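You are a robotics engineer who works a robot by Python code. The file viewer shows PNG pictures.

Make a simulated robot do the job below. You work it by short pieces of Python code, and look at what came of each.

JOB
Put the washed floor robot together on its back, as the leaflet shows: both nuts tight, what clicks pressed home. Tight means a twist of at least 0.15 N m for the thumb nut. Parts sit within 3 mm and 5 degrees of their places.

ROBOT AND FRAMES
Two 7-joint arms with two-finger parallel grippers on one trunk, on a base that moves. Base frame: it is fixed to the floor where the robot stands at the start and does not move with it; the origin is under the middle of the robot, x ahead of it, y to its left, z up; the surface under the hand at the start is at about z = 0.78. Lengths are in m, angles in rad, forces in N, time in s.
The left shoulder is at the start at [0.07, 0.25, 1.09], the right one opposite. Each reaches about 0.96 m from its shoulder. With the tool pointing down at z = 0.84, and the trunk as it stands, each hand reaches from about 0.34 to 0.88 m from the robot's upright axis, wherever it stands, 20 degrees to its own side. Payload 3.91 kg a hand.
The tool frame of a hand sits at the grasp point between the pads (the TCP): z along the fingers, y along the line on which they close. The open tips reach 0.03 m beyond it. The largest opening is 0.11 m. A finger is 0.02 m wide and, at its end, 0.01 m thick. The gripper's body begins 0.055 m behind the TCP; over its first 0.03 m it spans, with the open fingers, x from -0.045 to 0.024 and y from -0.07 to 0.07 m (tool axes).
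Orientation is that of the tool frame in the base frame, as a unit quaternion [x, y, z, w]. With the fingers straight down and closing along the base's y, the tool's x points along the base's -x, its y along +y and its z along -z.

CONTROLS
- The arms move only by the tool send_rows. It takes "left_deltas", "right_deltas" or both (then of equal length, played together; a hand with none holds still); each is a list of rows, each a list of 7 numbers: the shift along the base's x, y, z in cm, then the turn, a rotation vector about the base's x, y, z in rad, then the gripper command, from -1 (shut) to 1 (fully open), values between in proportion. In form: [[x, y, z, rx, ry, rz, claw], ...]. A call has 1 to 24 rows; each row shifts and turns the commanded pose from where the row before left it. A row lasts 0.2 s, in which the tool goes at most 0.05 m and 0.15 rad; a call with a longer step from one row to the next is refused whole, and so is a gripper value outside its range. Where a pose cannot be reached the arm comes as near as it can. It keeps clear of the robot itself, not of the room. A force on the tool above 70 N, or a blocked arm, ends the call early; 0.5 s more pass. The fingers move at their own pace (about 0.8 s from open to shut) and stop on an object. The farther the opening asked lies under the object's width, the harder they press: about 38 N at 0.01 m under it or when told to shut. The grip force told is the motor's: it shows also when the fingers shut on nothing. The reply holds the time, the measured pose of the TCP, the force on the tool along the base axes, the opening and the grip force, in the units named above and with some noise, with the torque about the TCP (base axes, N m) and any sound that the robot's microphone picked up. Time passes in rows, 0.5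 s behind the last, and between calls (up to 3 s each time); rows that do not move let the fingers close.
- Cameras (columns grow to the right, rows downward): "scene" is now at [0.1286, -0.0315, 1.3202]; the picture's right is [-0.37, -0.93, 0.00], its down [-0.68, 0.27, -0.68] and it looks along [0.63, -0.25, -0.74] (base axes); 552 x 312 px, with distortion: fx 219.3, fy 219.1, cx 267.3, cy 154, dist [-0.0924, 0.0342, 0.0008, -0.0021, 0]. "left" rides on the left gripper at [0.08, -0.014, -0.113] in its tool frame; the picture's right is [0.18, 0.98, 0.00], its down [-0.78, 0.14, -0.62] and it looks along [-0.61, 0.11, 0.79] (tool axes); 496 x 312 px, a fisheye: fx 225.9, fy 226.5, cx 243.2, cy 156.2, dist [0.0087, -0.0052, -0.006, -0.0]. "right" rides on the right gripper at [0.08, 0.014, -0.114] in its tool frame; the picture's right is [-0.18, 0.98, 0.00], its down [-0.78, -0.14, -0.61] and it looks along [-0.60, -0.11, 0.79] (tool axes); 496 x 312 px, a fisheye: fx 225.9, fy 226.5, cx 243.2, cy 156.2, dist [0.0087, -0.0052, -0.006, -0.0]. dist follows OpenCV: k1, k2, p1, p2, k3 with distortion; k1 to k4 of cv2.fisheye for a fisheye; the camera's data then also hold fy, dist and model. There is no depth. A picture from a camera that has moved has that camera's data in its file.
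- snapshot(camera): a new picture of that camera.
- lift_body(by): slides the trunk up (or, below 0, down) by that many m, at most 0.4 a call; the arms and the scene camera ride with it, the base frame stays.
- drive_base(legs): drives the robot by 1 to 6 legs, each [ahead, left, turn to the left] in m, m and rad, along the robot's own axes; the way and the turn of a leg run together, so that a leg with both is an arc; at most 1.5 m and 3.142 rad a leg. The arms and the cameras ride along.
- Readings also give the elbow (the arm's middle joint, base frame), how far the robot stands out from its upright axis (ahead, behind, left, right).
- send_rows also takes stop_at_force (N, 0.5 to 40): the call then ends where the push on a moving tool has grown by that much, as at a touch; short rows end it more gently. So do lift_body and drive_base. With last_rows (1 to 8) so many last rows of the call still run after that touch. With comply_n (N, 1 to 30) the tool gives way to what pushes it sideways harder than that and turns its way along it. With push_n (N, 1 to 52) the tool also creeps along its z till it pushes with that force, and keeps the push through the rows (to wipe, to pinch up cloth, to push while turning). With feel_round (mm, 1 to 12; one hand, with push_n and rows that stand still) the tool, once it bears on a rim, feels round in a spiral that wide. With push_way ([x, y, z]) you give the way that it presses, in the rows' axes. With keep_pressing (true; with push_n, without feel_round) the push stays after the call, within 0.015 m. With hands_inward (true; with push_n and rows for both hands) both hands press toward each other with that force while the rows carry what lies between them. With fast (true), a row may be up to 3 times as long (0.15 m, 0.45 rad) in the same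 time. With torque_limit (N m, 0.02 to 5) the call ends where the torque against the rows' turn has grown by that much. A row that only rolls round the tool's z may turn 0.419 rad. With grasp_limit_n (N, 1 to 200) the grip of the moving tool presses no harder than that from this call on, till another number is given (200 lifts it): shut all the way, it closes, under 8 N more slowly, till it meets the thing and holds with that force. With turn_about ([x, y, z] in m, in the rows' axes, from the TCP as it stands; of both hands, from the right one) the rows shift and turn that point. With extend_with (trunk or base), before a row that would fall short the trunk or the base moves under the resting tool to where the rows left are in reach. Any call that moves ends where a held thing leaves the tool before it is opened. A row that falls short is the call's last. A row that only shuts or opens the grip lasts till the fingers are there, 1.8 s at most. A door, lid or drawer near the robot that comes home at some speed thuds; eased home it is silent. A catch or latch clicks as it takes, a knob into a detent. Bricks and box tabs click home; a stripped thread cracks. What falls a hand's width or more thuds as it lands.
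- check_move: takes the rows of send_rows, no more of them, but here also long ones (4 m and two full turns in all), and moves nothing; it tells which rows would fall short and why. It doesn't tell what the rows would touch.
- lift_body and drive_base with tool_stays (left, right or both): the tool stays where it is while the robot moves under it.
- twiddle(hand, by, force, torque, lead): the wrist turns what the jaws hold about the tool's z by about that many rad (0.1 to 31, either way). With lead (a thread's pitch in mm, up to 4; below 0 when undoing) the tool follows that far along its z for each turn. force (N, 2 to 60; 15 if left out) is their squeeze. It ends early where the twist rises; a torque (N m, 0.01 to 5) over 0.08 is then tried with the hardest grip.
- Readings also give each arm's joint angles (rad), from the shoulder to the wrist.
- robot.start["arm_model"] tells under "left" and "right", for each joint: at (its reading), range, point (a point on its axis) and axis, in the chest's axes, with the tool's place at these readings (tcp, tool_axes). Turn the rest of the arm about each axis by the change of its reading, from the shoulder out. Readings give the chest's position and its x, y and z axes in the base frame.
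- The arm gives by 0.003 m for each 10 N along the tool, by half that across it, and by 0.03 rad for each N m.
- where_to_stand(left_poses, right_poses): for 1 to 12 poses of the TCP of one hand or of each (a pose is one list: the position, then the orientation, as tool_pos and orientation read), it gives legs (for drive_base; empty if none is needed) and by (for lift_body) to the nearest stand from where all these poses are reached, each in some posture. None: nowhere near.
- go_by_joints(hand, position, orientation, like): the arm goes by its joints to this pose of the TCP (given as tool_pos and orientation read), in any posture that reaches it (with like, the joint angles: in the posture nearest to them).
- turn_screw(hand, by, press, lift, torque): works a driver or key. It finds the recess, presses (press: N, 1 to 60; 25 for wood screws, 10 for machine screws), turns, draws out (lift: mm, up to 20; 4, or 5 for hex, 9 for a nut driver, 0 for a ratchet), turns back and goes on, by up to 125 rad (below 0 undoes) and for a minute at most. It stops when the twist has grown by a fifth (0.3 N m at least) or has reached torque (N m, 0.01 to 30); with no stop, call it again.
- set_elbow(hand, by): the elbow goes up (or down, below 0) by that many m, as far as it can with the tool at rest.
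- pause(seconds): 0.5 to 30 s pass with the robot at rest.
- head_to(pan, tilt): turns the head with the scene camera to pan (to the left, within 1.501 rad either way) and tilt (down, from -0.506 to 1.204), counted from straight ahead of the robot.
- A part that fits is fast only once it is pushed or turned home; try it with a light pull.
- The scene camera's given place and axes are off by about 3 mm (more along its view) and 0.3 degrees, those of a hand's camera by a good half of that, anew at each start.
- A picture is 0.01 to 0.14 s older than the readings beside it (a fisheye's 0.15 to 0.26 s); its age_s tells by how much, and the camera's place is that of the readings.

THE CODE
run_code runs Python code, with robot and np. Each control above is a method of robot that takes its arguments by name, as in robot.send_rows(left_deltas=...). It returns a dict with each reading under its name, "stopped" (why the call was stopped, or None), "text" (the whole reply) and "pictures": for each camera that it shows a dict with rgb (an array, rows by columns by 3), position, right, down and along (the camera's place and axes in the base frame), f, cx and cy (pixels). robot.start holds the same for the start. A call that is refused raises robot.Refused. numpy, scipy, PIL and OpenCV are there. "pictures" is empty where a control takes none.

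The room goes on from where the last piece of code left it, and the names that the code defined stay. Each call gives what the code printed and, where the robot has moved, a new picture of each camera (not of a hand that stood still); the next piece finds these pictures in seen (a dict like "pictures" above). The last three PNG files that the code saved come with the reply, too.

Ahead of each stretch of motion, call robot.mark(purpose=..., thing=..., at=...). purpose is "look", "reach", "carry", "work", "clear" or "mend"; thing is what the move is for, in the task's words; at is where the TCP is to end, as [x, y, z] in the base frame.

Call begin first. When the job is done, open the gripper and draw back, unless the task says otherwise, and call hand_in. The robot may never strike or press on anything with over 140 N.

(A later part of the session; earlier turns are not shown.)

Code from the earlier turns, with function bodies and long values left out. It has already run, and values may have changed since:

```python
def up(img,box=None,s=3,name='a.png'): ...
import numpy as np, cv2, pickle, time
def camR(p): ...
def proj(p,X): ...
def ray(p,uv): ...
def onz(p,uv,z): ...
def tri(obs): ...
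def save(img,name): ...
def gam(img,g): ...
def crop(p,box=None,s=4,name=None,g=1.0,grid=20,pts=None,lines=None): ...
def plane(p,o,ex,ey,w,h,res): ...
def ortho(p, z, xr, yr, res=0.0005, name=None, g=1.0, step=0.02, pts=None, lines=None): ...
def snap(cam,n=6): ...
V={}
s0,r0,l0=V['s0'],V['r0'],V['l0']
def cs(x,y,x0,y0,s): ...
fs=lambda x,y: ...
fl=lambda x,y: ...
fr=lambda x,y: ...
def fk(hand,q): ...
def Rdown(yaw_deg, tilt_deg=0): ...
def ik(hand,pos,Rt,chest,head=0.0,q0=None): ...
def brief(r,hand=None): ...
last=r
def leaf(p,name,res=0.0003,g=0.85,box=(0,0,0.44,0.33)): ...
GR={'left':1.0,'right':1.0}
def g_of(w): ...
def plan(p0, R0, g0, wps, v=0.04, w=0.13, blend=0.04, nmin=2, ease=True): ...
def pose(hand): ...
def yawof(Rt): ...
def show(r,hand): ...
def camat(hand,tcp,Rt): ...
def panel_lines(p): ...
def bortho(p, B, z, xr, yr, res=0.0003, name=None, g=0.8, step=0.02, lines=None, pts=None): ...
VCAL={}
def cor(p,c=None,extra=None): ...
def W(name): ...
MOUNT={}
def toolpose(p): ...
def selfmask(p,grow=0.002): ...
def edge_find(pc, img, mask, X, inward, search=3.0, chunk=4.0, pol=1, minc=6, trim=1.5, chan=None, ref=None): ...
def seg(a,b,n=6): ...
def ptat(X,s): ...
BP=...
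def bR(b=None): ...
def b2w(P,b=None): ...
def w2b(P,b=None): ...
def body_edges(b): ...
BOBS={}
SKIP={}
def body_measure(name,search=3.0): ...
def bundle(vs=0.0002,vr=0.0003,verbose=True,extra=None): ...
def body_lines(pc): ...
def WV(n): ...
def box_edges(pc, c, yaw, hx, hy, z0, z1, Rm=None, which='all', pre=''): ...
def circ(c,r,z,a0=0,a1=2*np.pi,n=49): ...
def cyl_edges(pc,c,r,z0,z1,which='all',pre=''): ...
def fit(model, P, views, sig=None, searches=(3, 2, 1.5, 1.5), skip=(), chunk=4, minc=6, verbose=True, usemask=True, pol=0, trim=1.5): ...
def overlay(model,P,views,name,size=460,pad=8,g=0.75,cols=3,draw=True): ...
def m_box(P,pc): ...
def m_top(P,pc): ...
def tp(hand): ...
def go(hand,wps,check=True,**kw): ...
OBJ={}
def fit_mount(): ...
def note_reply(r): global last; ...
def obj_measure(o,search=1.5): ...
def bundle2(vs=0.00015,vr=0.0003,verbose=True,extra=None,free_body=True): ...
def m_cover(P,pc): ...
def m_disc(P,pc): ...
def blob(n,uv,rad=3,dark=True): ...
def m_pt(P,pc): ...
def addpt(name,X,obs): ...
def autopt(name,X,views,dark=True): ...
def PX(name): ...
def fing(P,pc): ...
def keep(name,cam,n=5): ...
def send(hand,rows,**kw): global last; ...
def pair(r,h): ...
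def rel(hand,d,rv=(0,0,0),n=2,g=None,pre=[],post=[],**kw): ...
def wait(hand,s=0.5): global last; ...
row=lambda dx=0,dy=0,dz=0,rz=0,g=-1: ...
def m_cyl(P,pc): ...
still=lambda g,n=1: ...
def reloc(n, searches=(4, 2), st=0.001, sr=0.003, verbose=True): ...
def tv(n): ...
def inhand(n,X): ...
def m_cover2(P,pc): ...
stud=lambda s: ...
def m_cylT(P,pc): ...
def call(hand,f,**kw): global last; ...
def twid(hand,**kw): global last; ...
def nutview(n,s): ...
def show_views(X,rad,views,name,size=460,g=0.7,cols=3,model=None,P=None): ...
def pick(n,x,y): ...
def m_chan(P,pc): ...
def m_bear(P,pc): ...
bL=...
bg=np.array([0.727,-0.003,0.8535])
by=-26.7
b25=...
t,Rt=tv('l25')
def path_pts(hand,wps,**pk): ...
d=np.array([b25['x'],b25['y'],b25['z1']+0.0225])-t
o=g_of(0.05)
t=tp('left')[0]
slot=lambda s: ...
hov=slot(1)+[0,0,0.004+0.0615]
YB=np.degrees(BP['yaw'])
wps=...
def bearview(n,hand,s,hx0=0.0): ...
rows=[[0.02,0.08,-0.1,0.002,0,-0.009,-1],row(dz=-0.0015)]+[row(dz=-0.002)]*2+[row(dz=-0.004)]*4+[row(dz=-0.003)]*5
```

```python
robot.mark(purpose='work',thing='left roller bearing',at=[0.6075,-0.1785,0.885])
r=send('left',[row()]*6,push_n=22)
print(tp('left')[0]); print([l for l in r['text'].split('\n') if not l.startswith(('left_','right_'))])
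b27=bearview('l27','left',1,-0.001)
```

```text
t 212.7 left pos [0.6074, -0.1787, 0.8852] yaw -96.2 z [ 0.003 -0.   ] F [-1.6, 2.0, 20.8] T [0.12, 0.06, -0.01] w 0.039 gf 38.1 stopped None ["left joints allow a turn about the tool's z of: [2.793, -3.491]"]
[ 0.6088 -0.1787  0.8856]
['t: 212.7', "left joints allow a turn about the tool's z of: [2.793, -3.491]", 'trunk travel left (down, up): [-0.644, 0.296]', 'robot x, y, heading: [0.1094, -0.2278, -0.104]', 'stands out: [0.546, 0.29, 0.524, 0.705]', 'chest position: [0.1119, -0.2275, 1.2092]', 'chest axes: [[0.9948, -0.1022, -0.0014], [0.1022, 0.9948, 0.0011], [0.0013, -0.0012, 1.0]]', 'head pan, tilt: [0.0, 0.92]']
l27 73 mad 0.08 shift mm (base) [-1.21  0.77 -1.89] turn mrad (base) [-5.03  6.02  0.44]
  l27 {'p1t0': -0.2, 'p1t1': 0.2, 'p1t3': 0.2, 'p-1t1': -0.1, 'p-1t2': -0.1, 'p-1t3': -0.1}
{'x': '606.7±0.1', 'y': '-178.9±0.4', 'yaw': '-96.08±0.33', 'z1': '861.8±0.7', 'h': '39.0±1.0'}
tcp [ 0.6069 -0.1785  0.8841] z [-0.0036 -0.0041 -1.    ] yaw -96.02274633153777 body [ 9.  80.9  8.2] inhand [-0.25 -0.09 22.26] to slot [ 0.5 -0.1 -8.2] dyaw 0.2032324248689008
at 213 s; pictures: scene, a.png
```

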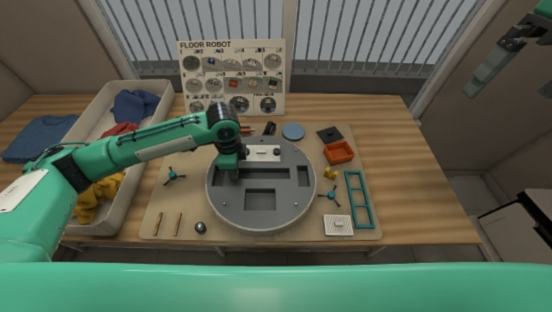

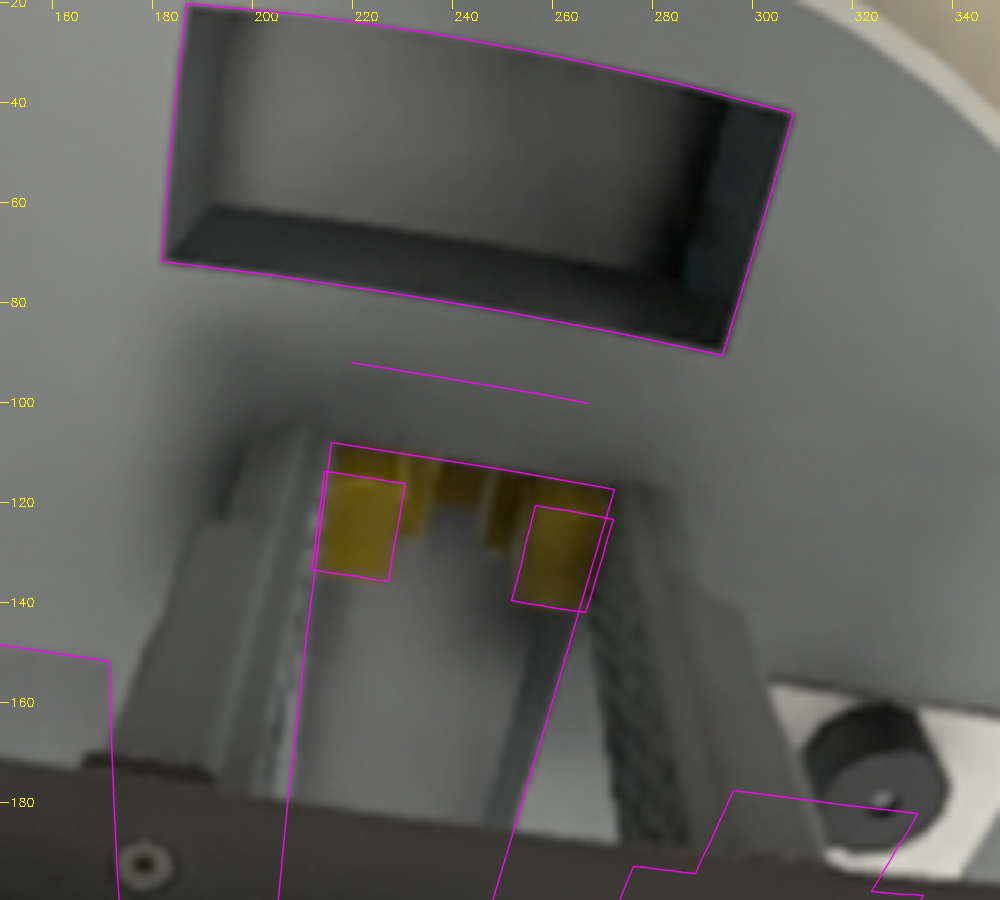

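```python
for n in ['s7']: BOBS[n]=[]; VCAL.pop(n,None)
bundle2(vs=0.0006,vr=0.001,verbose=2)
show_views([0.845,-0.175,0.815],0.1,['l1','l22','l24','l26','l27','l18'],'a.png')
show_views([0.60,-0.50,0.812],0.04,['r0','r1','s0','s1','l18','s7'],'b.png')
```

```text
s0 ['body 58/0.12', 'ch1 4/0.05', 'ch2 4/0.09', 'label 3/0.12', 'padL 12/0.27', 'padR 8/0.10'] [ 0.13  0.07  0.01  0.14  0.3  -0.05]
r0 ['body 53/0.11', 'ch1 4/0.03', 'ch2 4/0.04', 'label 4/0.14'] [ 0.21  0.34 -0.14 -0.46  0.14  0.49]
l0 ['body 60/0.11', 'n1 4/0.19', 'n2 4/0.24', 'label 5/0.01', 'padL 24/0.12', 'padR 16/0.14'] [ 0.25  0.72 -0.28 -0.43  0.46 -0.84]
s1 ['body 63/0.09', 'ch1 4/0.05', 'ch2 4/0.01', 'label 4/0.14', 'padL 12/0.17', 'padR 11/0.10'] [-0.1   0.08  0.07 -0.16 -0.15 -0.02]
l1 ['body 9/0.10', 'n2 4/0.08', 'padL 19/0.08', 'padR 21/0.15'] [ 0.65 -0.25 -0.44  0.41  0.92  0.45]
r1 ['body 72/0.08'] [ 0.1  -0.08  0.09 -0.04 -0.16 -0.11]
l4 ['ch1 4/0.05', 'ch2 4/0.02', 'n1 4/0.06', 'n2 4/0.30', 'label 14/0.03', 'padL 32/0.10'] [ 1.44 -0.07  0.62  0.01 -4.4  -1.37]
l5 ['ch1 4/0.10', 'ch2 4/0.07', 'padL 31/0.10'] [ 1.37 -0.43  0.6  -0.26 -3.95 -1.74]
l6 ['body 113/0.05', 'padR 9/0.12'] [-0.48 -0.55 -0.86 -0.87  0.15  1.51]
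l7 ['body 105/0.06', 'padR 8/0.12'] [-0.23 -0.35 -0.01  0.29  0.54 -0.  ]
l8 ['body 103/0.06', 'padR 4/0.18'] [ 0.24 -0.23 -0.38  0.16  0.04 -0.29]
l9 ['ch1 4/0.04', 'ch2 4/0.02', 'n1 4/0.18', 'n2 4/0.35', 'padL 15/0.09'] [ 0.88 -0.08  1.15  1.46 -5.92 -0.53]
l11 ['body 113/0.05'] [ 0.87  0.25  1.34 -0.42 -0.18 -2.08]
l12 ['body 115/0.04'] [ 0.78 -0.21 -0.17  0.26  0.82  0.08]
l15 ['body 104/0.06'] [-0.83 -0.76 -0.3  -1.01 -6.51  9.09]
l16 ['body 104/0.07', 'padR 26/0.14'] [-0.35 -0.51 -0.01  0.48 -1.31  0.82]
l17 ['body 106/0.07'] [ 0.15  0.05  0.22  0.38  0.15 -0.01]
l18 ['body 45/0.09'] [-0.09 -0.06 -0.17 -0.26 -0.03  0.06]
l19 ['body 94/0.07'] [-1.05  0.19 -0.55 -0.2  -1.07  0.76]
l20 ['body 68/0.09'] [ 0.41 -0.62 -0.66 -0.07 -0.59  0.15]
l22 ['body 102/0.05'] [ 1.01  0.14  0.43 -0.25  0.22  0.62]
l23 ['body 99/0.06'] [-0.37  0.32  0.51 -0.25  0.36 -0.54]
l24 ['body 88/0.05'] [-0.4   0.77  0.29 -0.05  0.22 -0.34]
l26 ['body 76/0.06'] [ 0.26  1.02  0.97 -0.58  0.93 -0.44]
l27 ['body 73/0.07'] [-1.26 -0.99  0.21  0.09 -0.79 -0.61]
body x 589.4±3.2, y -257.9±0.4, z 854.2±1.1, yaw -6.02±0.07, tx -0.6±0.7, ty 0.6±0.7, rx0 -11.0±3.2, rx1 29.9±3.2, rhy 89.2±0.1, bx0 -111.6±3.2, bx1 -43.1±3.2, bhy 44.3±0.1, wx0 -36.9±3.2, wx1 39.9±3.2, wy0 112.4±0.2, wy1 147.2±0.2, ax0 66.4±3.2, ax1 104.5±3.2, ahy 35.3±0.1, nd 12.4±0.3, nhy 13.4±0.2, cx 143.4±3.2, ch 4.0±0.1
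ch1 x 479.6±0.5, y -20.2±0.5, z 805.0±1.3
ch2 x 490.3±0.6, y 78.7±0.6, z 805.0±1.3
n1 x 622.6±0.5, y -45.9±0.5, z 804.9±1.4
n2 x 736.3±0.6, y -48.2±0.5, z 805.3±1.4
label x 572.0±0.5, y 40.2±0.5, yaw -6.33±0.81, hx 11.6±0.1, hy 8.7±0.1, z1 828.5±1.3
padL x 802.6±0.7, y 15.4±0.5, r 43.8±0.1, z1 806.6±1.4
padR x 809.9±0.5, y -402.7±0.6, r 43.7±0.1, z1 807.7±1.3
left [ 0.39 -0.12  0.16 -0.14  2.86 -1.09] sd [0.29 0.71 0.89 0.9  0.92 1.04]
right [ 1.23  1.04 -0.6  -3.12 -0.11  2.37] sd [0.78 0.91 1.16 1.66 1.51 1.33]
scene [ 0.45  1.92  3.05 -0.53  3.06 -1.45] sd [1.18 1.18 1.23 1.58 1.72 1.46]
at 213 s; pictures: a.png, b.png
```

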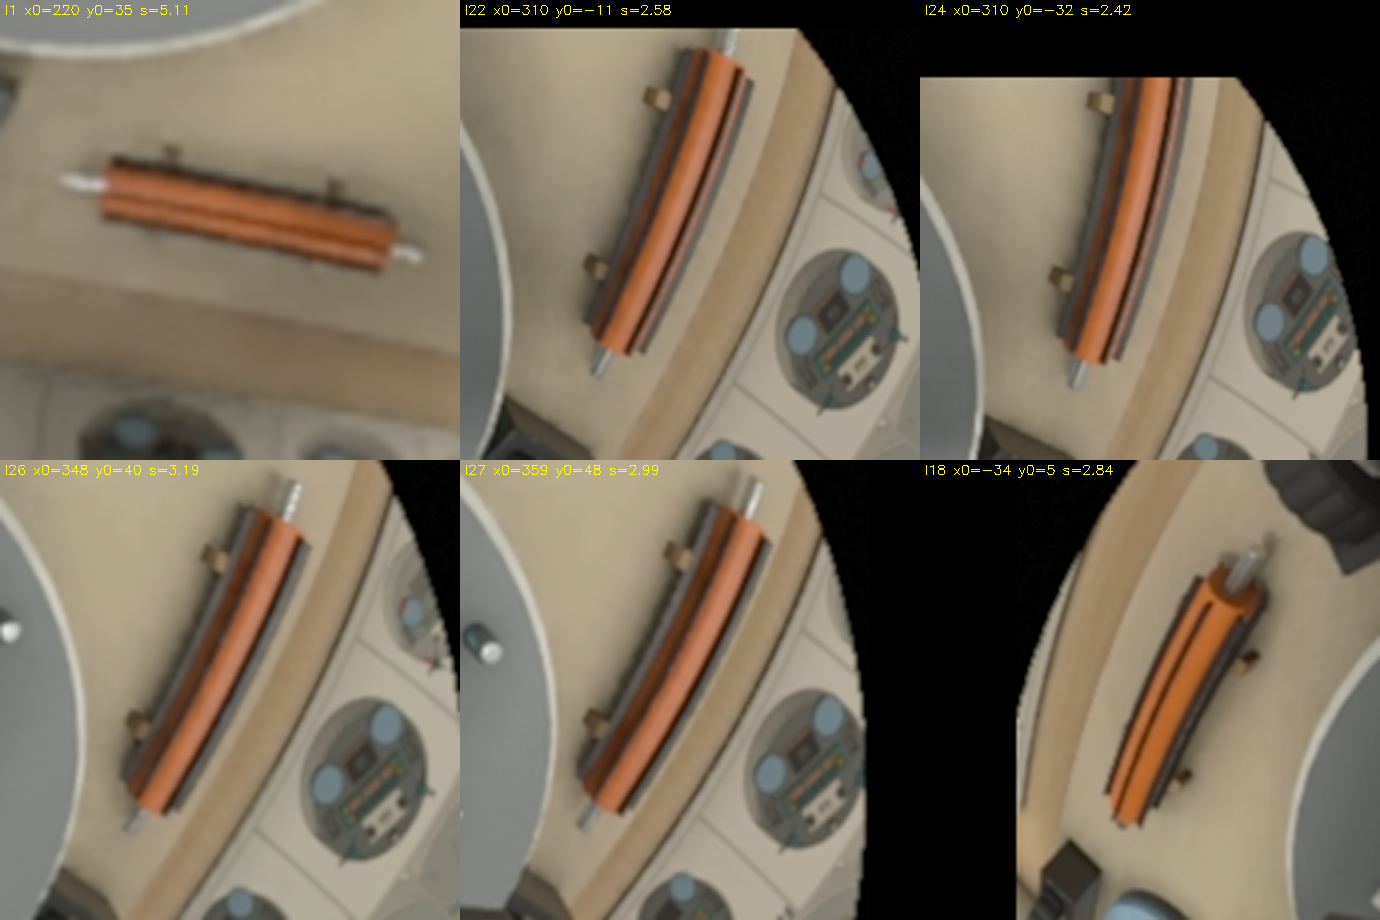

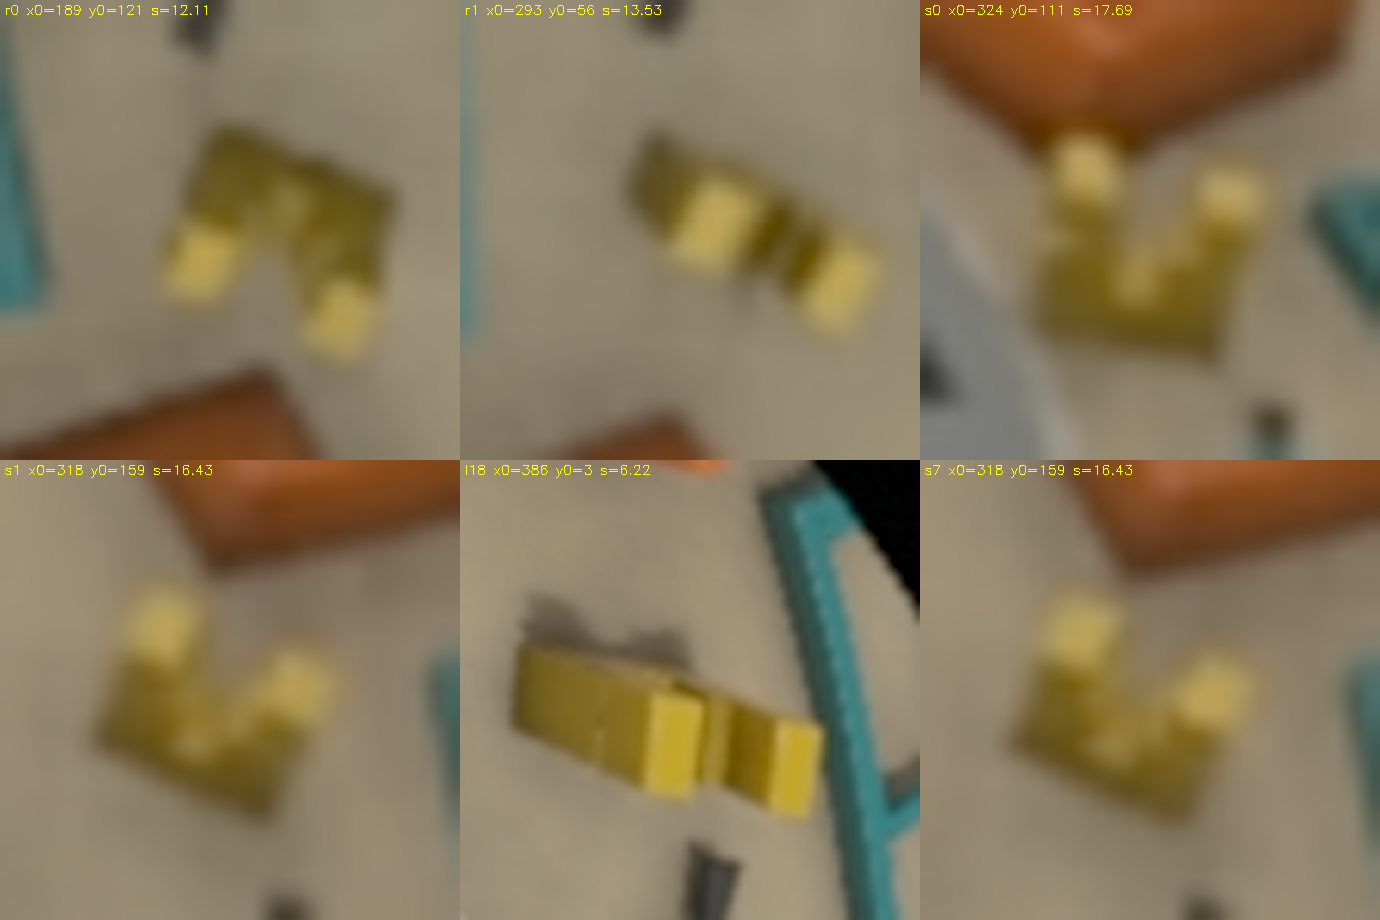

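```python
pA,e1=tri([pick('r0',343,318),pick('r1',843,278),pick('s0',1087,168),pick('s1',165,627),pick('l18',672,747)])
pB,e2=tri([pick('r0',200,262),pick('r1',712,222),pick('s0',1232,195),pick('s1',297,686),pick('l18',797,769)])
print(pA,e1,pB,e2); e=pA-pB; print(np.linalg.norm(e),np.degrees(np.arctan2(e[1],e[0])))
bR_=dict(bL,x=(pA+pB)[0]/2,y=(pA+pB)[1]/2,yaw=np.arctan2(e[1],e[0])-np.pi/2,hx=0.0078,hy=0.0198,pw=0.011,h=0.0385,z1=0.832)
show_views([0.845,-0.175,0.815],0.1,['l1','l22','l24','l26','l27','l18'],'a.png')
rA,e1=tri([pick('l1',61,180),pick('l22',595,374),pick('l24',1074,385),pick('l26',128,830),pick('l27',583,827),pick('l18',1259,549)])
rB,e2=tri([pick('l1',422,256),pick('l26',295,481),pick('l27',757,481)])
print(rA,e1,rB,e2); e=rB-rA; print((rA+rB)/2,np.linalg.norm(e),np.degrees(np.arctan2(e[1],e[0])))
```

```text
[ 0.6072 -0.4794  0.8315] [[-0.04, 0.06], [-0.06, 0.45], [0.0, 0.19], [-0.14, 0.11], [0.51, 0.58]] [ 0.5902 -0.5028  0.8314] [[0.03, 0.26], [0.02, 0.2], [-0.03, 0.01], [0.14, 0.26], [-0.22, 0.29]]
0.02894301847270407 54.07483336964901
[ 0.8268 -0.2547  0.808 ] [[0.48, 0.12], [0.38, 0.08], [-0.28, 0.33], [-0.34, -0.04], [-0.71, 0.09], [-0.75, -0.4]] [ 0.8472 -0.0815  0.8067] [[0.08, 0.03], [-0.03, 0.51], [-0.05, -0.43]]
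[ 0.837  -0.1681  0.8074] 0.17444225958432535 83.27001770923471
at 213 s; pictures: a.png
```

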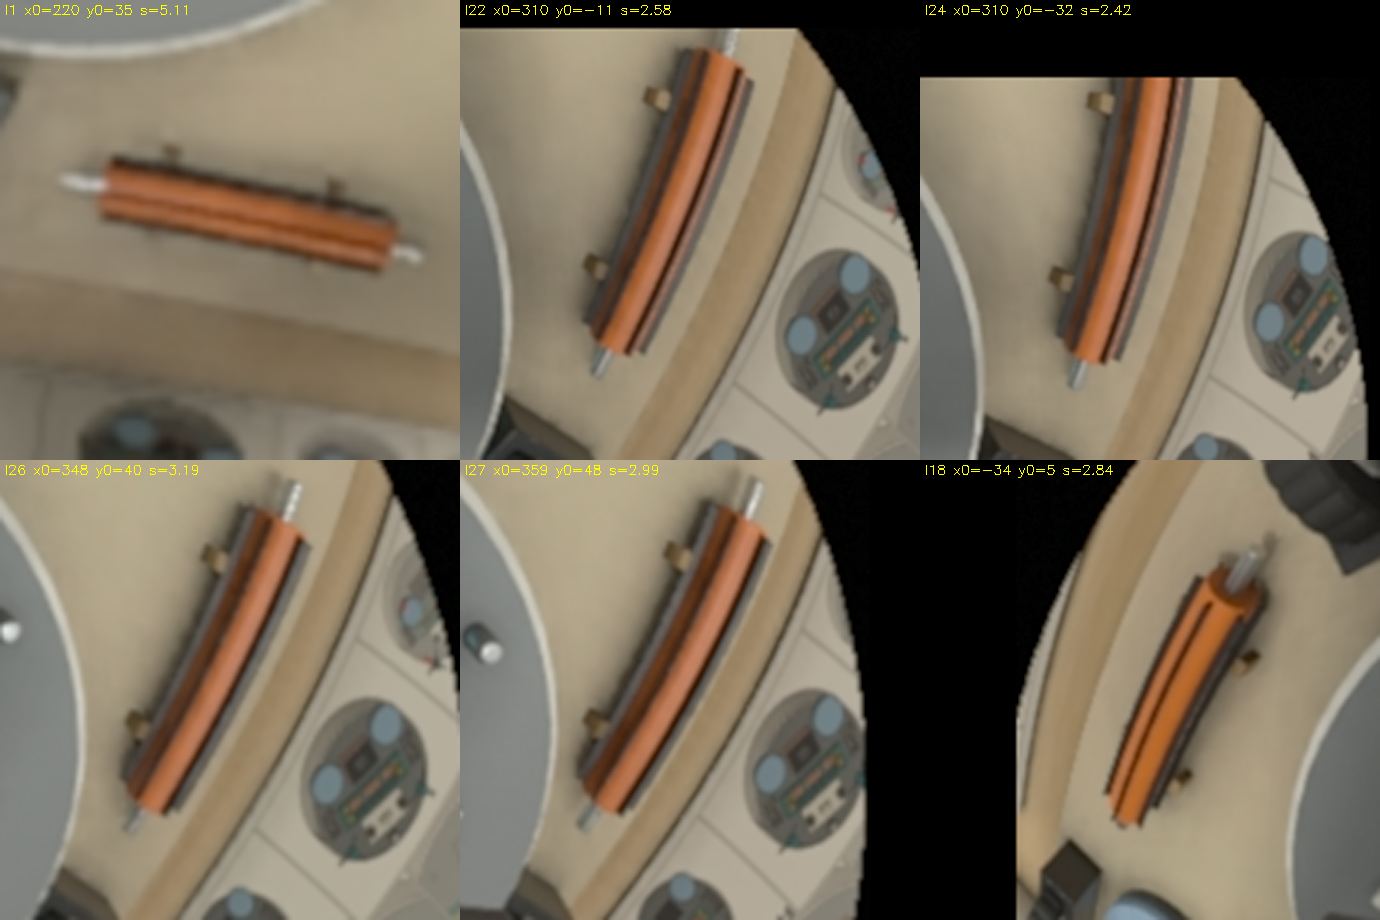

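```python
def go2(wl,wr,pl={},pr={},prel=[],prer=[],**kw):
    global last
    rows={}
    for h,w,pk,pre in [('left',wl,pl,prel),('right',wr,pr,prer)]:
        p0,R0=tp(h); g0=GR[h]
        if pre: p0=p0+np.array(pk.pop('moved',np.array(pre)[:,:3].sum(0)/100)); g0=pre[-1][6]
        rows[h]=list(pre)+plan(p0,R0,g0,w,**pk)
    n=max(map(len,rows.values()))
    for h in rows: rows[h]+=still(rows[h][-1][6],n-len(rows[h]))
    t=robot.check_move(left_deltas=rows['left'],right_deltas=rows['right'])['text']
    if 'every row is in reach' not in t: print('CHECK:',t); raise RuntimeError('not in reach')
    r=robot.send_rows(left_deltas=rows['left'],right_deltas=rows['right'],**kw); last=r
    for h,w in [('left',wl),('right',wr)]:
        GR[h]=rows[h][-1][6]; show(r,h); pair(r,h); print('   rows',n,'err mm',np.round((tp(h)[0]-np.array(w[-1][0]))*1e3,1))
    return r
robot.mark(purpose='clear',thing='left roller bearing',at=[0.6075,-0.1785,0.91])
o=g_of(0.05)
send('left',[row(dz=0.006),row(g=o),row(dz=0.008,g=o),row(dz=0.016,g=o)])
rg=np.array([0.837,-0.168,0.8074+0.024]); bg=np.array([bR_['x'],bR_['y'],0.854]); by=np.degrees(bR_['yaw'])
robot.mark(purpose='reach',thing='right roller bearing (right hand) and roller (left hand)',at=bg.tolist())
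go2([([0.64,-0.177,0.935],None,o),([0.815,-0.169,0.92],Rdown(-96.7),o),(rg+[0,0,0.04],Rdown(-96.7),o)],
    [([0.585,-0.507,0.93],Rdown(by+3),g_of(0.06)),(bg+[0,0,0.025],Rdown(by),g_of(0.056))],pl=dict(blend=0.03,v=0.032),pr=dict(blend=0.04))
wait('right')
keep('l28','left'); keep('r2','right'); keep('s8','scene',4)
b2=fit(m_bear,bR_,['r2'],dict(x=.003,y=.003,yaw=.05,z1=.001,h=.001),verbose=2,chunk=3,searches=(5,3,2,1.5))
t,Rt=tv('r2'); print(t,yawof(Rt))
overlay(m_bear,b2,['r2'],'a.png',size=700,pad=30)
crop(V['l28'],(140,0,360,200),5,'b.png',g=0.8);
```

```text
t 214.3 left pos [0.6071, -0.178, 0.9054] yaw -96.2 z [-0.001  0.001] F [-0.3, -0.2, 0.9] T [0.03, 0.03, 0.0] w 0.0499 gf 0.1 stopped None ["left joints allow a turn about the tool's z of: [2.793, -3.316]"]
t 218.1 left pos [0.8381, -0.1671, 0.8697] yaw -96.6 z [-0.001  0.001] F [-0.9, -0.4, 0.1] T [-0.02, -0.01, 0.01] w 0.0499 gf 0.1 stopped None ["left joints allow a turn about the tool's z of: [2.094, -4.538]", "right joints allow a turn about the tool's z of: [4.538, -1.571]"]
   rows 13 err mm [ 1.6  0.7 -0.7]
t 218.1 right pos [0.595, -0.4906, 0.8834] yaw -35.9 z [-0.003 -0.001] F [0.5, 0.1, -0.7] T [-0.01, -0.03, 0.01] w 0.0555 gf 0.0 stopped None ["left joints allow a turn about the tool's z of: [2.094, -4.538]", "right joints allow a turn about the tool's z of: [4.538, -1.571]"]
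   rows 13 err mm [-3.6  0.6  4.7]
t 218.6 right pos [0.595, -0.4906, 0.8834] yaw -35.9 z [-0.003 -0.003] F [-0.1, -0.5, 0.1] T [0.01, -0.06, 0.0] w 0.0555 gf 0.1 stopped None []
  r2 {'b3': -0.0, 'p1t0': -0.4, 'p1t1': 0.2, 'p1t2': -0.2, 'p1t3': 0.1, 'p-1t0': -0.0, 'p-1t1': -0.1, 'p-1t2': -0.3, 'p-1t3': -0.1}
{'x': '600.5±0.2', 'y': '-492.3±0.2', 'yaw': '-36.78±0.30', 'z1': '831.7±0.6', 'h': '38.3±0.4'}
[ 0.595  -0.4906  0.8837] -35.86655840081577
at 219 s; pictures: scene, right, left, a.png, b.png
```

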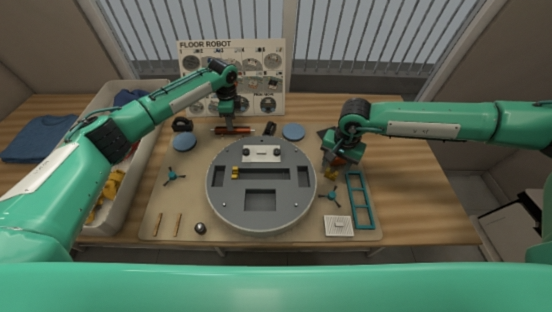

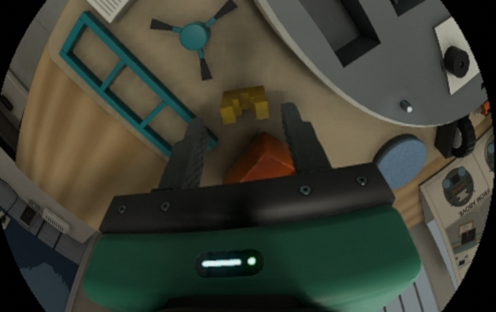

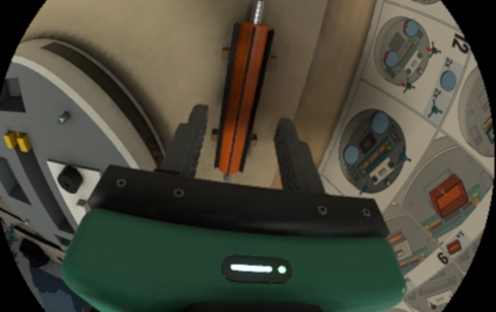

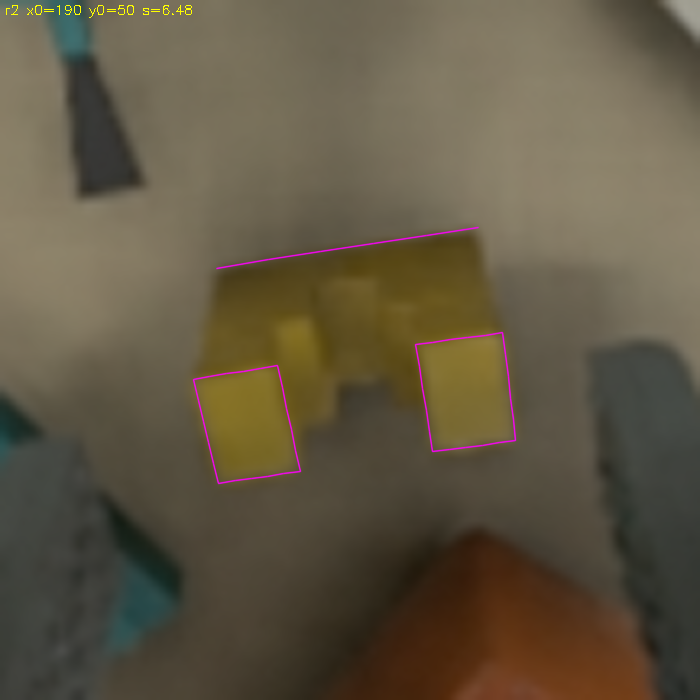

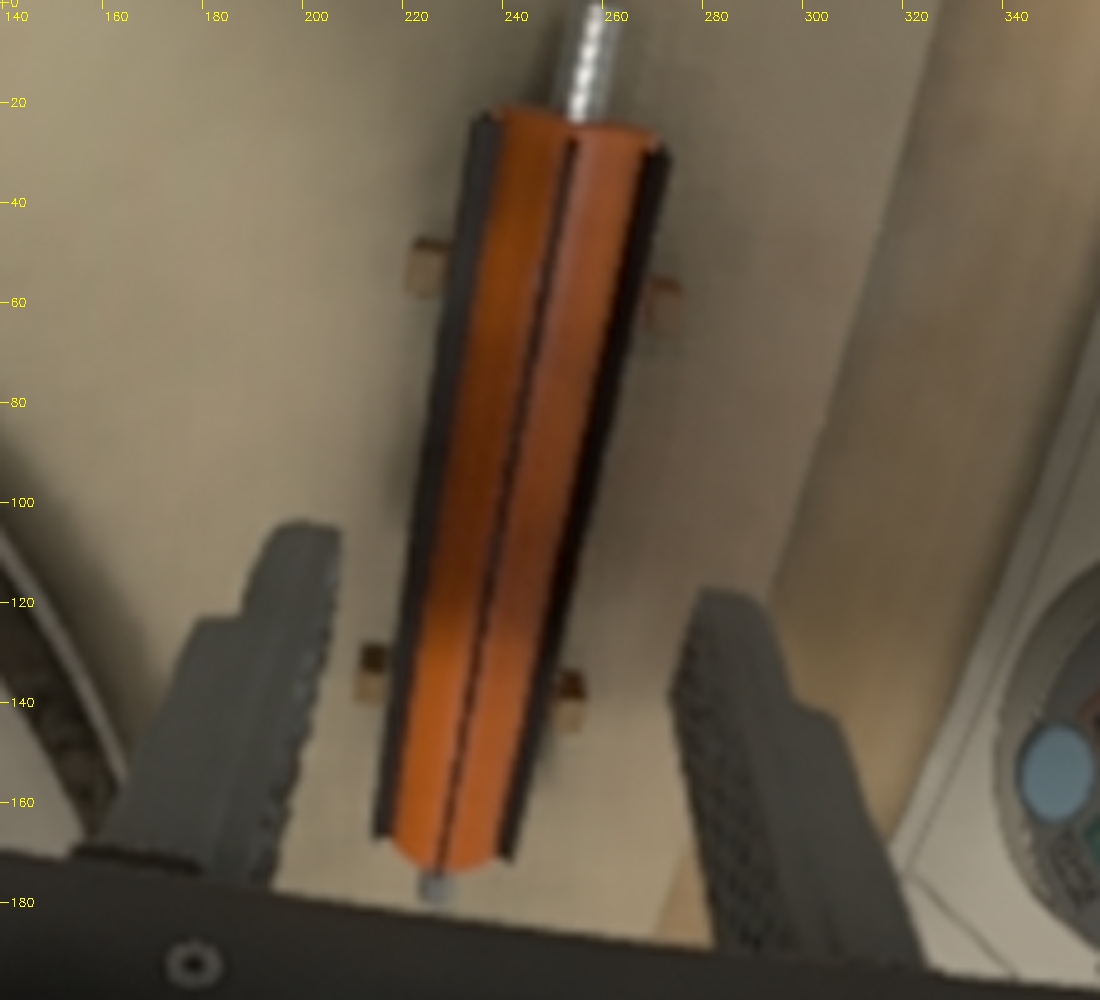

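```python
SKIP['r2']=['bay']; reloc('r2'); SKIP['l28']=['bay','roll2']; reloc('l28')
OBJ['padR']['views']+=['r2']; obj_measure(OBJ['padR'])
for o in OBJ.values(): o['show']=False
bundle2(vs=0.0006,vr=0.001,verbose=1); fit_mount(); print(VCAL['r2']*1e3)
def m_fing(P,pc):
    t,Rt=tv(pc['name']); w=pc['width']/2+P['dl']; E={}; hw=P['hw']; zt=P['zt']
    for s in (1,-1):
        f=lambda x,y,z:t+Rt.apply([x+P['ox'],s*(w+y)+P['oy'],z+P['oz']])
        E['a%d'%s]=(seg(f(hw,0.0005,zt),f(hw,0.0055,zt)),Rt.apply([-1,0,0]))
        E['b%d'%s]=(seg(f(hw,0,zt),f(-hw,0,zt)),Rt.apply([0,s,0]))
        E['d%d'%s]=(seg(f(-hw,0,zt),f(-hw,0,zt-0.04)),Rt.apply([0,s,0]))
        E['e%d'%s]=(seg(f(hw,P['th'],zt-0.005),f(hw,P['th'],zt-0.024)),Rt.apply([0,-s,0]))
    return E
FP=dict(hw=0.0095,zt=0.03,dl=0.0005,th=0.008,ox=0,oy=0,oz=0)
FL=fit(m_fing,FP,['l2','l3','l4','l13','l21','l25','l28','l9','l1'],dict(hw=.001,zt=.002,dl=.001,th=.002,ox=.002,oy=.002),usemask=False,verbose=1,chunk=3,trim=1)
FR=fit(m_fing,FL,['r0','r1','r2'],dict(ox=.002,oy=.002,oz=.001),usemask=False,verbose=2,chunk=3,trim=1)
b2=fit(m_bear,b2,['r2'],dict(x=.003,y=.003,yaw=.05,z1=.001,h=.001),verbose=1,chunk=3)
print(tv('r2')[0])
```

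```text
r2 35 mad 0.04 shift mm (base) [-1.13  1.42 -0.4 ] turn mrad (base) [-0.33  2.13  2.18]
l28 9 mad 0.08 shift mm (base) [ 0.31  0.07 -0.3 ] turn mrad (base) [-1.12 -0.36 -0.86]
body x 589.4±3.2, y -258.0±0.4, z 854.6±1.1, yaw -6.01±0.06
left [ 0.43  0.18 -0.19 -0.05  2.87 -1.33] sd [0.28 0.68 0.86 0.89 0.86 0.96]
right [ 0.9  -0.04 -1.73 -5.26  0.06  2.51] sd [0.59 0.76 0.96 1.29 1.24 1.27]
scene [ 0.41  1.68  2.44 -0.52  3.28 -1.48] sd [1.16 1.14 1.19 1.53 1.69 1.43]
mount left 48 [  79.73  -14.61 -113.7 ] sd [0.93 0.83 0.72]
mount right 14 [  79.92   15.35 -115.29] sd [0.69 0.45 0.75]
[-0.0791 -0.7055 -0.3841  0.1301  0.1885 -0.2801]
{'hw': '9.5±0.0', 'zt': '28.2±0.2', 'dl': '0.6±0.0', 'th': '9.5±0.1', 'ox': '0.8±0.1', 'oy': '-0.2±0.0'}
  r0 {'a1': 0.1, 'b1': -0.0, 'd1': 0.2, 'e1': 0.1, 'a-1': 0.0, 'b-1': -0.1, 'd-1': 0.0, 'e-1': -0.2}
  r1 {'a1': 0.0, 'b1': -0.2, 'd1': -0.0, 'e1': -0.2, 'a-1': 0.1, 'b-1': 0.0, 'd-1': 0.1, 'e-1': -0.0}
  r2 {'a1': 0.3, 'b1': 0.1, 'd1': -0.0, 'e1': 0.7, 'b-1': -0.1, 'd-1': -0.4, 'e-1': 0.1}
{'ox': '1.0±0.1', 'oy': '1.5±0.0', 'oz': '-0.9±0.1'}
{'x': '599.0±0.2', 'y': '-491.2±0.2', 'yaw': '-36.76±0.30', 'z1': '831.6±0.6', 'h': '38.3±0.4'}
[ 0.5941 -0.4898  0.8835]
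at 219 s; pictures: none, as the robot has not moved
```

```python
MOUNT['left']=(np.array([0.0795,-0.0144,-0.1134]),MOUNT['left'][1]); MOUNT['right']=(np.array([0.0797,0.0139,-0.1141]),MOUNT['right'][1])
t,Rt=tv('r2'); d=np.array([b2['x'],b2['y'],b2['z1']+0.0228])-t; print(t,d,yawof(Rt),Rt.apply([0,0,1]))
o=g_of(0.05)
robot.mark(purpose='reach',thing='right roller bearing',at=(t+d).tolist())
rel('right',d,rv=(0.002,-0.002,np.radians(np.degrees(b2['yaw'])-yawof(Rt))),n=3,g=o,post=still(o)+still(-1))
t=tp('right')[0]; YB=np.degrees(BP['yaw'])
hov=slot(-1)+[0,0,0.004+0.0615]
wps=[(t+[0,0,0.065],None,-1),([0.597,-0.45,0.945],Rdown(-55),-1),(hov+[0.0,-0.012,0.022],Rdown(YB-90),-1),(hov,Rdown(YB-90),-1)]
print(path_pts('right',wps,blend=0.025,v=0.035))
robot.mark(purpose='carry',thing='right roller bearing',at=(slot(-1)+[0,0,0.032]).tolist())
go('right',wps,blend=0.025,v=0.035)
wait('right')
def bearview(n,hand,s,hx0=0.0,skip=None):
    keep(n,hand); SKIP[n]=skip; reloc(n); t,Rt=tv(n); X=t+Rt.apply([hx0,0,0.0228])
    a=fit(m_bear,dict(bL,x=X[0],y=X[1],yaw=np.radians(yawof(Rt)),hx=0.0077,hy=0.0197,pw=0.011,h=0.0384,z1=X[2]),[n],dict(x=.002,y=.002,yaw=.02,z1=.001,h=.0005),verbose=2,usemask=False,chunk=3,skip=['p1t2','p-1t0'])
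    X=np.array([a['x'],a['y'],a['z1']])
    print('tcp',t,'z',Rt.apply([0,0,1]),'yaw',yawof(Rt),'body',np.round(w2b(X)*1e3,1),'inhand',np.round(inhand(n,X)*1e3,2),'to slot',np.round((slot(s)-X)*1e3,1),'dyaw',YB-90-np.degrees(a['yaw']))
    pc=WV(n); crop(V[n],(130,0,370,200),5,'a.png',g=0.6,lines=body_lines(pc)+[proj(pc,X_) for X_,i in m_bear(a,pc).values()]); return a
b3=bearview('r3','right',-1,skip=['bay','roll0','roll2'])
```

```text
[ 0.5948 -0.4885  0.8847] [ 0.0042 -0.0027 -0.0303] -35.842658480203895 [-0.0025 -0.0007 -1.    ]
t 220.3 right pos [0.6004, -0.4913, 0.8522] yaw -37.0 z [0. 0.] F [-1.0, 0.4, 0.0] T [-0.02, 0.0, 0.01] w 0.039 gf 37.5 stopped None ["right joints allow a turn about the tool's z of: [4.538, -1.571]"]
[[ 0.6009 -0.4913  0.8666]
 [ 0.6009 -0.4911  0.8972]
 [ 0.6002 -0.4833  0.9215]
 [ 0.5987 -0.4683  0.9326]
 [ 0.5972 -0.4511  0.9424]
 [ 0.5961 -0.4363  0.9446]
 [ 0.595  -0.4198  0.9441]
 [ 0.5939 -0.4033  0.9436]
 [ 0.5928 -0.3868  0.9432]
 [ 0.5916 -0.3703  0.9427]
 [ 0.5909 -0.3583  0.9412]
 [ 0.5904 -0.344   0.9286]
 [ 0.5904 -0.3394  0.9201]]
t 223.3 right pos [0.5897, -0.338, 0.9196] yaw -96.3 z [-0.003  0.   ] F [-0.6, 0.3, -0.1] T [0.02, 0.0, -0.02] w 0.039 gf 37.6 stopped None ["right joints allow a turn about the tool's z of: [3.142, -2.793]"]
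   rows 13 at [ 0.5912 -0.3392  0.9186] err mm [ 0.8  0.2 -1.5]
t 223.8 right pos [0.5896, -0.3382, 0.9198] yaw -96.3 z [-0.003  0.   ] F [-0.2, 0.4, -0.5] T [0.01, 0.04, 0.01] w 0.039 gf 37.9 stopped None []
r3 81 mad 0.07 shift mm (base) [-1.78  1.06  0.49] turn mrad (base) [-2.03 -1.2   1.37]
  r3 {'b3': 0.1, 'p1t0': 0.2, 'p1t1': -0.0, 'p1t3': -0.4, 'p-1t1': -0.1, 'p-1t2': 1.2, 'p-1t3': -0.4}
{'x': '589.9±0.1', 'y': '-339.1±0.4', 'yaw': '-95.61±0.28', 'z1': '897.0±0.7', 'h': '39.5±0.3'}
tcp [ 0.5894 -0.3386  0.9194] z [-0.0006 -0.0022 -1.    ] yaw -95.96878208022108 body [  8.9 -80.6  42.4] inhand [-0.41  0.46 22.38] to slot [  0.5  -0.2 -42.4] dyaw -0.3975557232877662
at 224 s; pictures: scene, right, a.png
```

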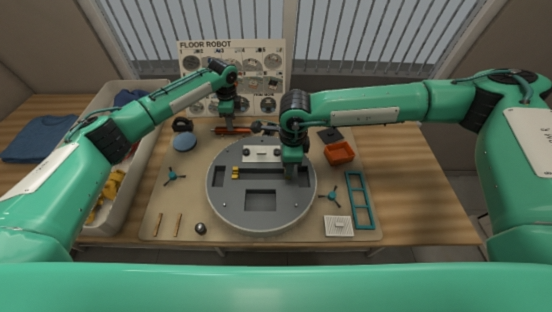

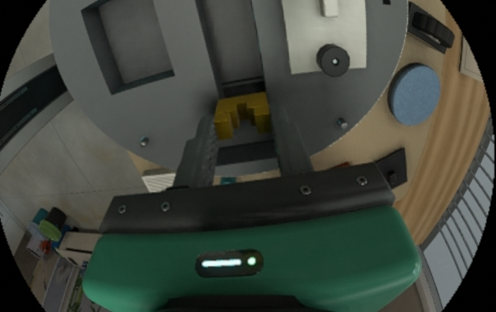

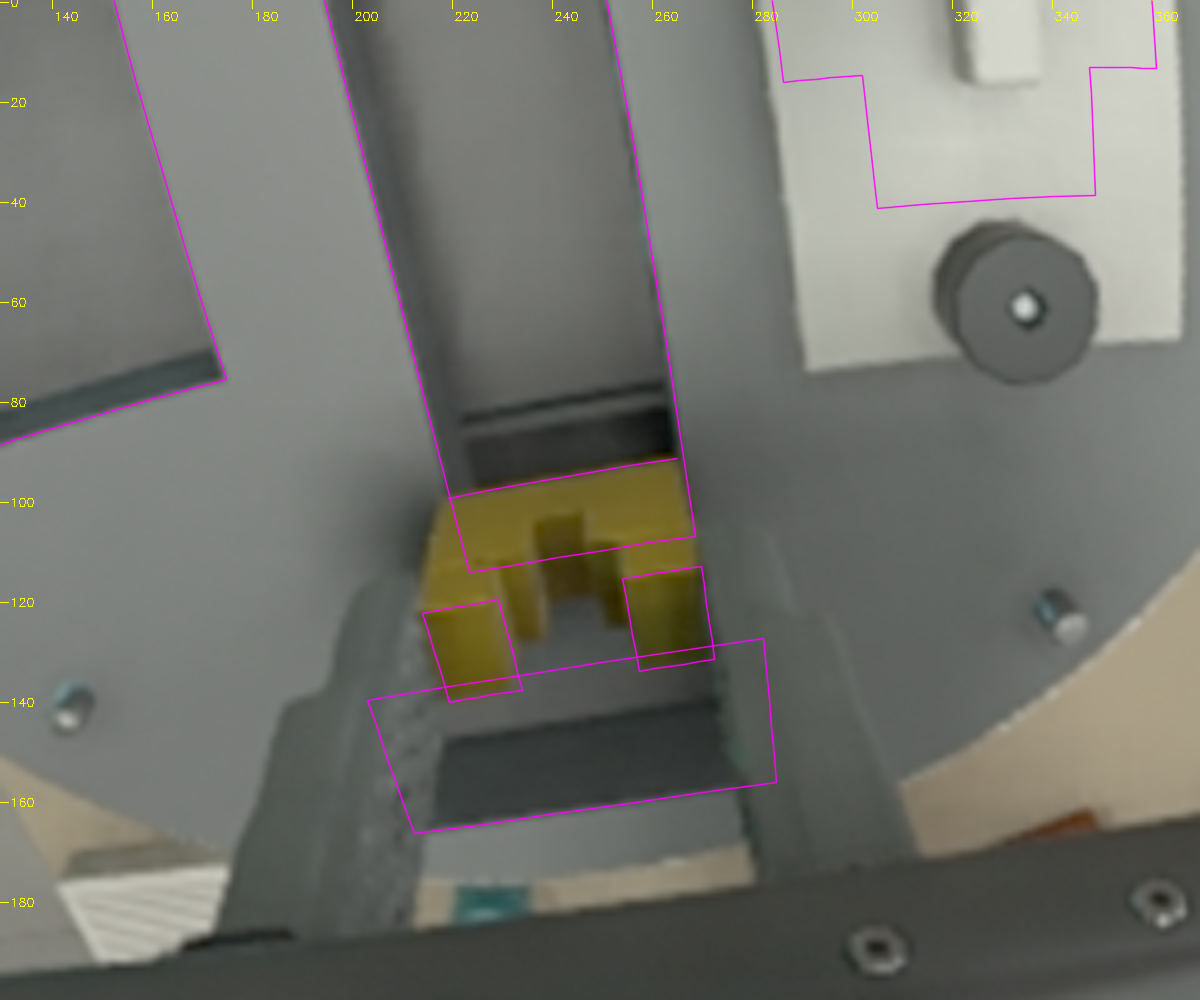

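```python
rows=[[0.05,-0.03,-0.1,0.001,0,-0.004,-1],row(dz=-0.0015)]+[row(dz=-0.002)]*2+[row(dz=-0.004)]*4+[row(dz=-0.003)]*5
r=send('right',rows,stop_at_force=5)
z=tp('right')[0][2]; print(tp('right')[0])
if z<0.8885:
    robot.mark(purpose='work',thing='right roller bearing',at=(slot(-1)+[0,0,0.031]).tolist())
    r=send('right',[row()]*6,push_n=25)
    b4=bearview('r4','right',-1,skip=['bay','roll0','roll2'])
```

```text
t 227.4 right pos [0.5898, -0.3412, 0.8842] yaw -96.3 z [-0.003  0.   ] F [0.6, -0.1, 0.2] T [0.0, -0.03, -0.03] w 0.039 gf 37.9 stopped stopped in row 13 (right hand): the force on the tool changed by as much as was asked; the commanded pose now lies on the row's line, as far along as the tool got ["right joints allow a turn about the tool's z of: [3.142, -2.793]", "stopped in row 13 (right hand): the force on the tool changed by as much as was asked; the commanded pose now lies on the row's line, as far along as the tool got"]
[ 0.5918 -0.3395  0.8843]
t 228.7 right pos [0.5898, -0.3411, 0.8842] yaw -96.1 z [0. 0.] F [-3.3, -3.2, 23.4] T [-0.09, 0.14, 0.0] w 0.039 gf 37.8 stopped None ["right joints allow a turn about the tool's z of: [3.142, -2.793]"]
r4 88 mad 0.06 shift mm (base) [-2.2  -0.61 -0.1 ] turn mrad (base) [1.58 0.47 1.82]
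  r4 {'b3': 0.0, 'p1t0': -0.0, 'p1t1': 1.1, 'p1t3': 0.0, 'p-1t1': 1.2, 'p-1t2': -0.0, 'p-1t3': -0.1}
{'x': '590.1±0.1', 'y': '-339.2±0.4', 'yaw': '-95.52±0.30', 'z1': '862.0±0.8', 'h': '38.9±0.3'}
tcp [ 0.5897 -0.3399  0.8841] z [ 0.0013 -0.0001 -1.    ] yaw -95.97241304179902 body [  9.2 -80.7   7.4] inhand [ 0.77  0.26 22.07] to slot [ 0.3 -0.2 -7.4] dyaw -0.48895143237886884
at 229 s; pictures: scene, right, a.png
```

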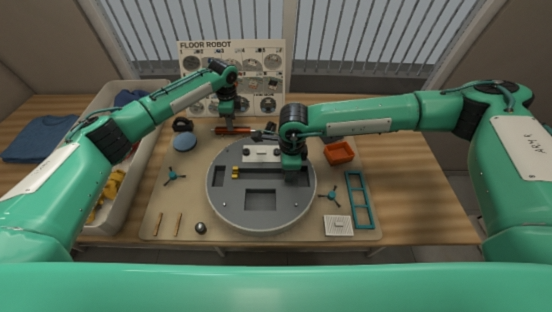

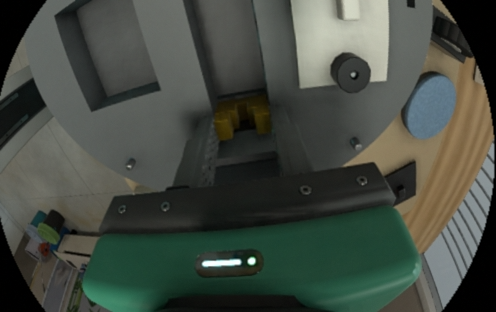

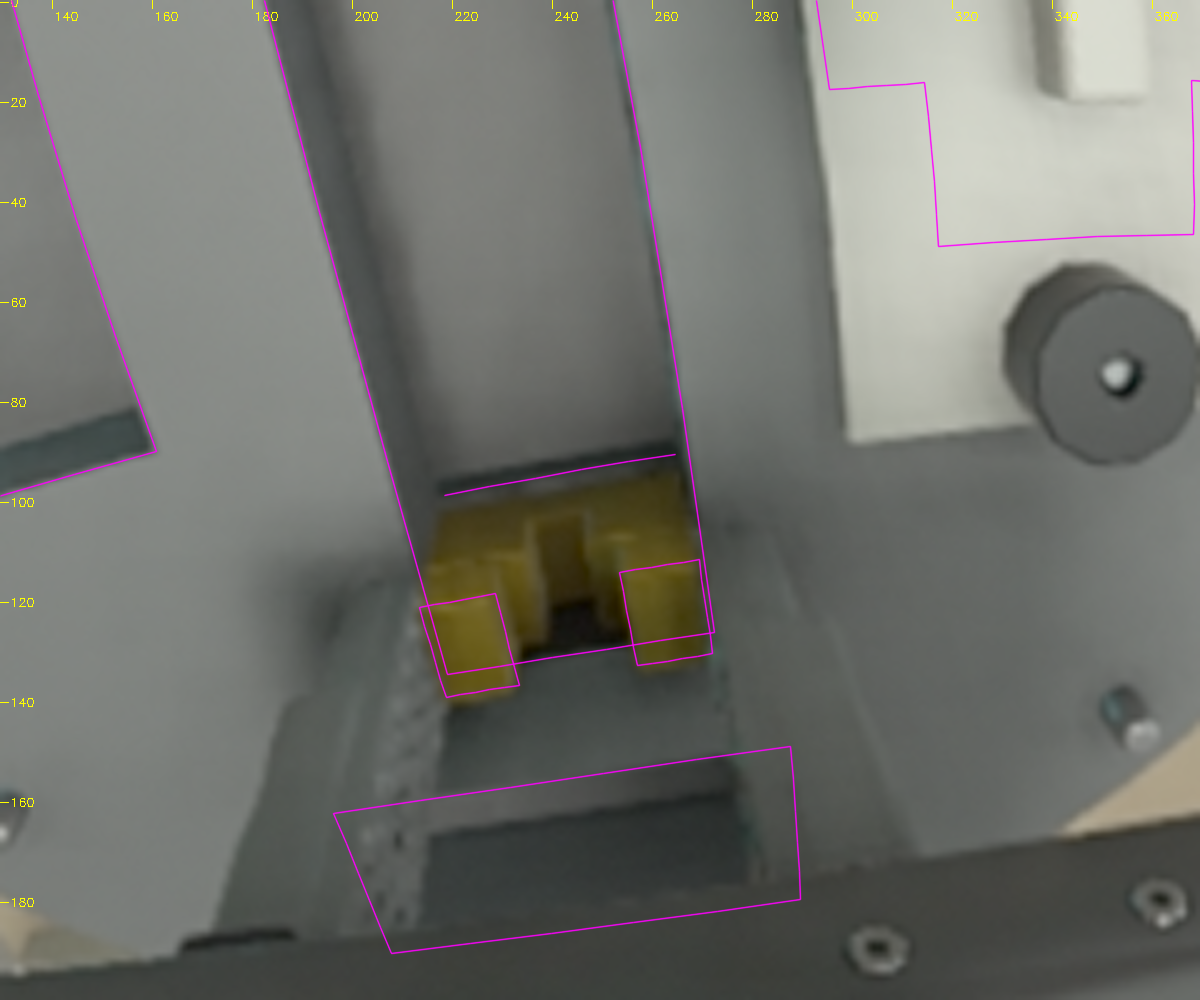

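```python
def m_roll(P,pc):
    a=np.array([-np.sin(P['yaw']),np.cos(P['yaw']),P.get('tilt',0)]); ex=np.array([np.cos(P['yaw']),np.sin(P['yaw']),0]); c=np.array([P['x'],P['y'],P['z']]); E={}
    v=np.asarray(pc['position'])-c; v=v-a*(v@a); D=np.linalg.norm(v); v/=D; side=np.cross(a,v); side/=np.linalg.norm(side)
    if side@ex<0: side=-side
    def sil(r,s): return r*(s*side*np.sqrt(1-(r/D)**2)+v*r/D)
    for s in (1,-1):
        E['fin%d'%s]=(seg(c+s*ex*P['rf']-a*(P['hl']-0.004),c+s*ex*P['rf']+a*(P['hl']-0.004),12),-s*ex)
        E['core%d'%s]=(seg(c+s*ex*P['r']-a*(P['hl']-0.004),c+s*ex*P['r']+a*(P['hl']-0.004),12),-s*ex)
        for e in (1,-1): E['ax%d%d'%(s,e)]=(seg(c+sil(P['ra'],s)+e*a*(P['hl']+0.003),c+sil(P['ra'],s)+e*a*0.086),-s*ex)
        th=np.linspace(-1.0,1.0,9)[:,None]
        E['end%d'%s]=(c+s*a*P['hl']+P['r']*(np.sin(th)*ex+np.cos(th)*np.array([0,0,1])),-s*a)
    return E
ro=dict(x=0.837,y=-0.168,z=0.8075,yaw=np.radians(-6.7),r=0.012,rf=0.015,ra=0.004,hl=0.069)
ro=fit(m_roll,ro,['l28'],dict(x=.002,y=.002,z=.0005,yaw=.02,r=.002,rf=.002,ra=.001,hl=.003),verbose=2,searches=(2,1.5,1.5))
overlay(m_roll,ro,['l28','l26','l22'],'a.png',size=480)
def m_guard(P,pc):
    c=np.array([P['x'],P['y']]); ey=np.array([-np.sin(P['yaw']),np.cos(P['yaw'])])
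    E=box_edges(pc,c,P['yaw'],P['hx'],P['hy'],P['z1']-P['h'],P['z1'],pre='o'); E={k:v for k,v in E.items() if k[1]!='v'}
    for nm,y0,y1 in [('a',-P['iy'],-P['b1']),('b',-P['b0'],P['b0']),('c',P['b1'],P['iy'])]:
        B=box_edges(pc,c+ey*(y0+y1)/2,P['yaw'],P['ix'],(y1-y0)/2,P['z1']-0.003,P['z1'],which='top',pre=nm); E.update(B)
    return E
bortho(r0,(0.51,-0.565,np.radians(-6)),0.80,(-0.12,0.12),(-0.06,0.06),0.00025,'b.png',step=0.01)
bortho(V['r2'],(0.51,-0.565,np.radians(-6)),0.80,(-0.12,0.12),(-0.06,0.06),0.00025,'c.png',step=0.01,g=0.6);
```

```text
l28 {'fin1': -0.1, 'core1': 0.1, 'ax11': -0.2, 'end1': 0.1, 'fin-1': 0.1, 'core-1': -0.1, 'ax-11': 0.1, 'end-1': 0.0}
{'x': '836.3±0.0', 'y': '-169.0±0.3', 'z': '807.5±0.5', 'yaw': '-5.96±0.04', 'r': '10.5±0.0', 'rf': '15.2±0.1', 'ra': '1.1±0.1', 'hl': '70.4±0.3'}
at 229 s; pictures: a.png, b.png, c.png
```

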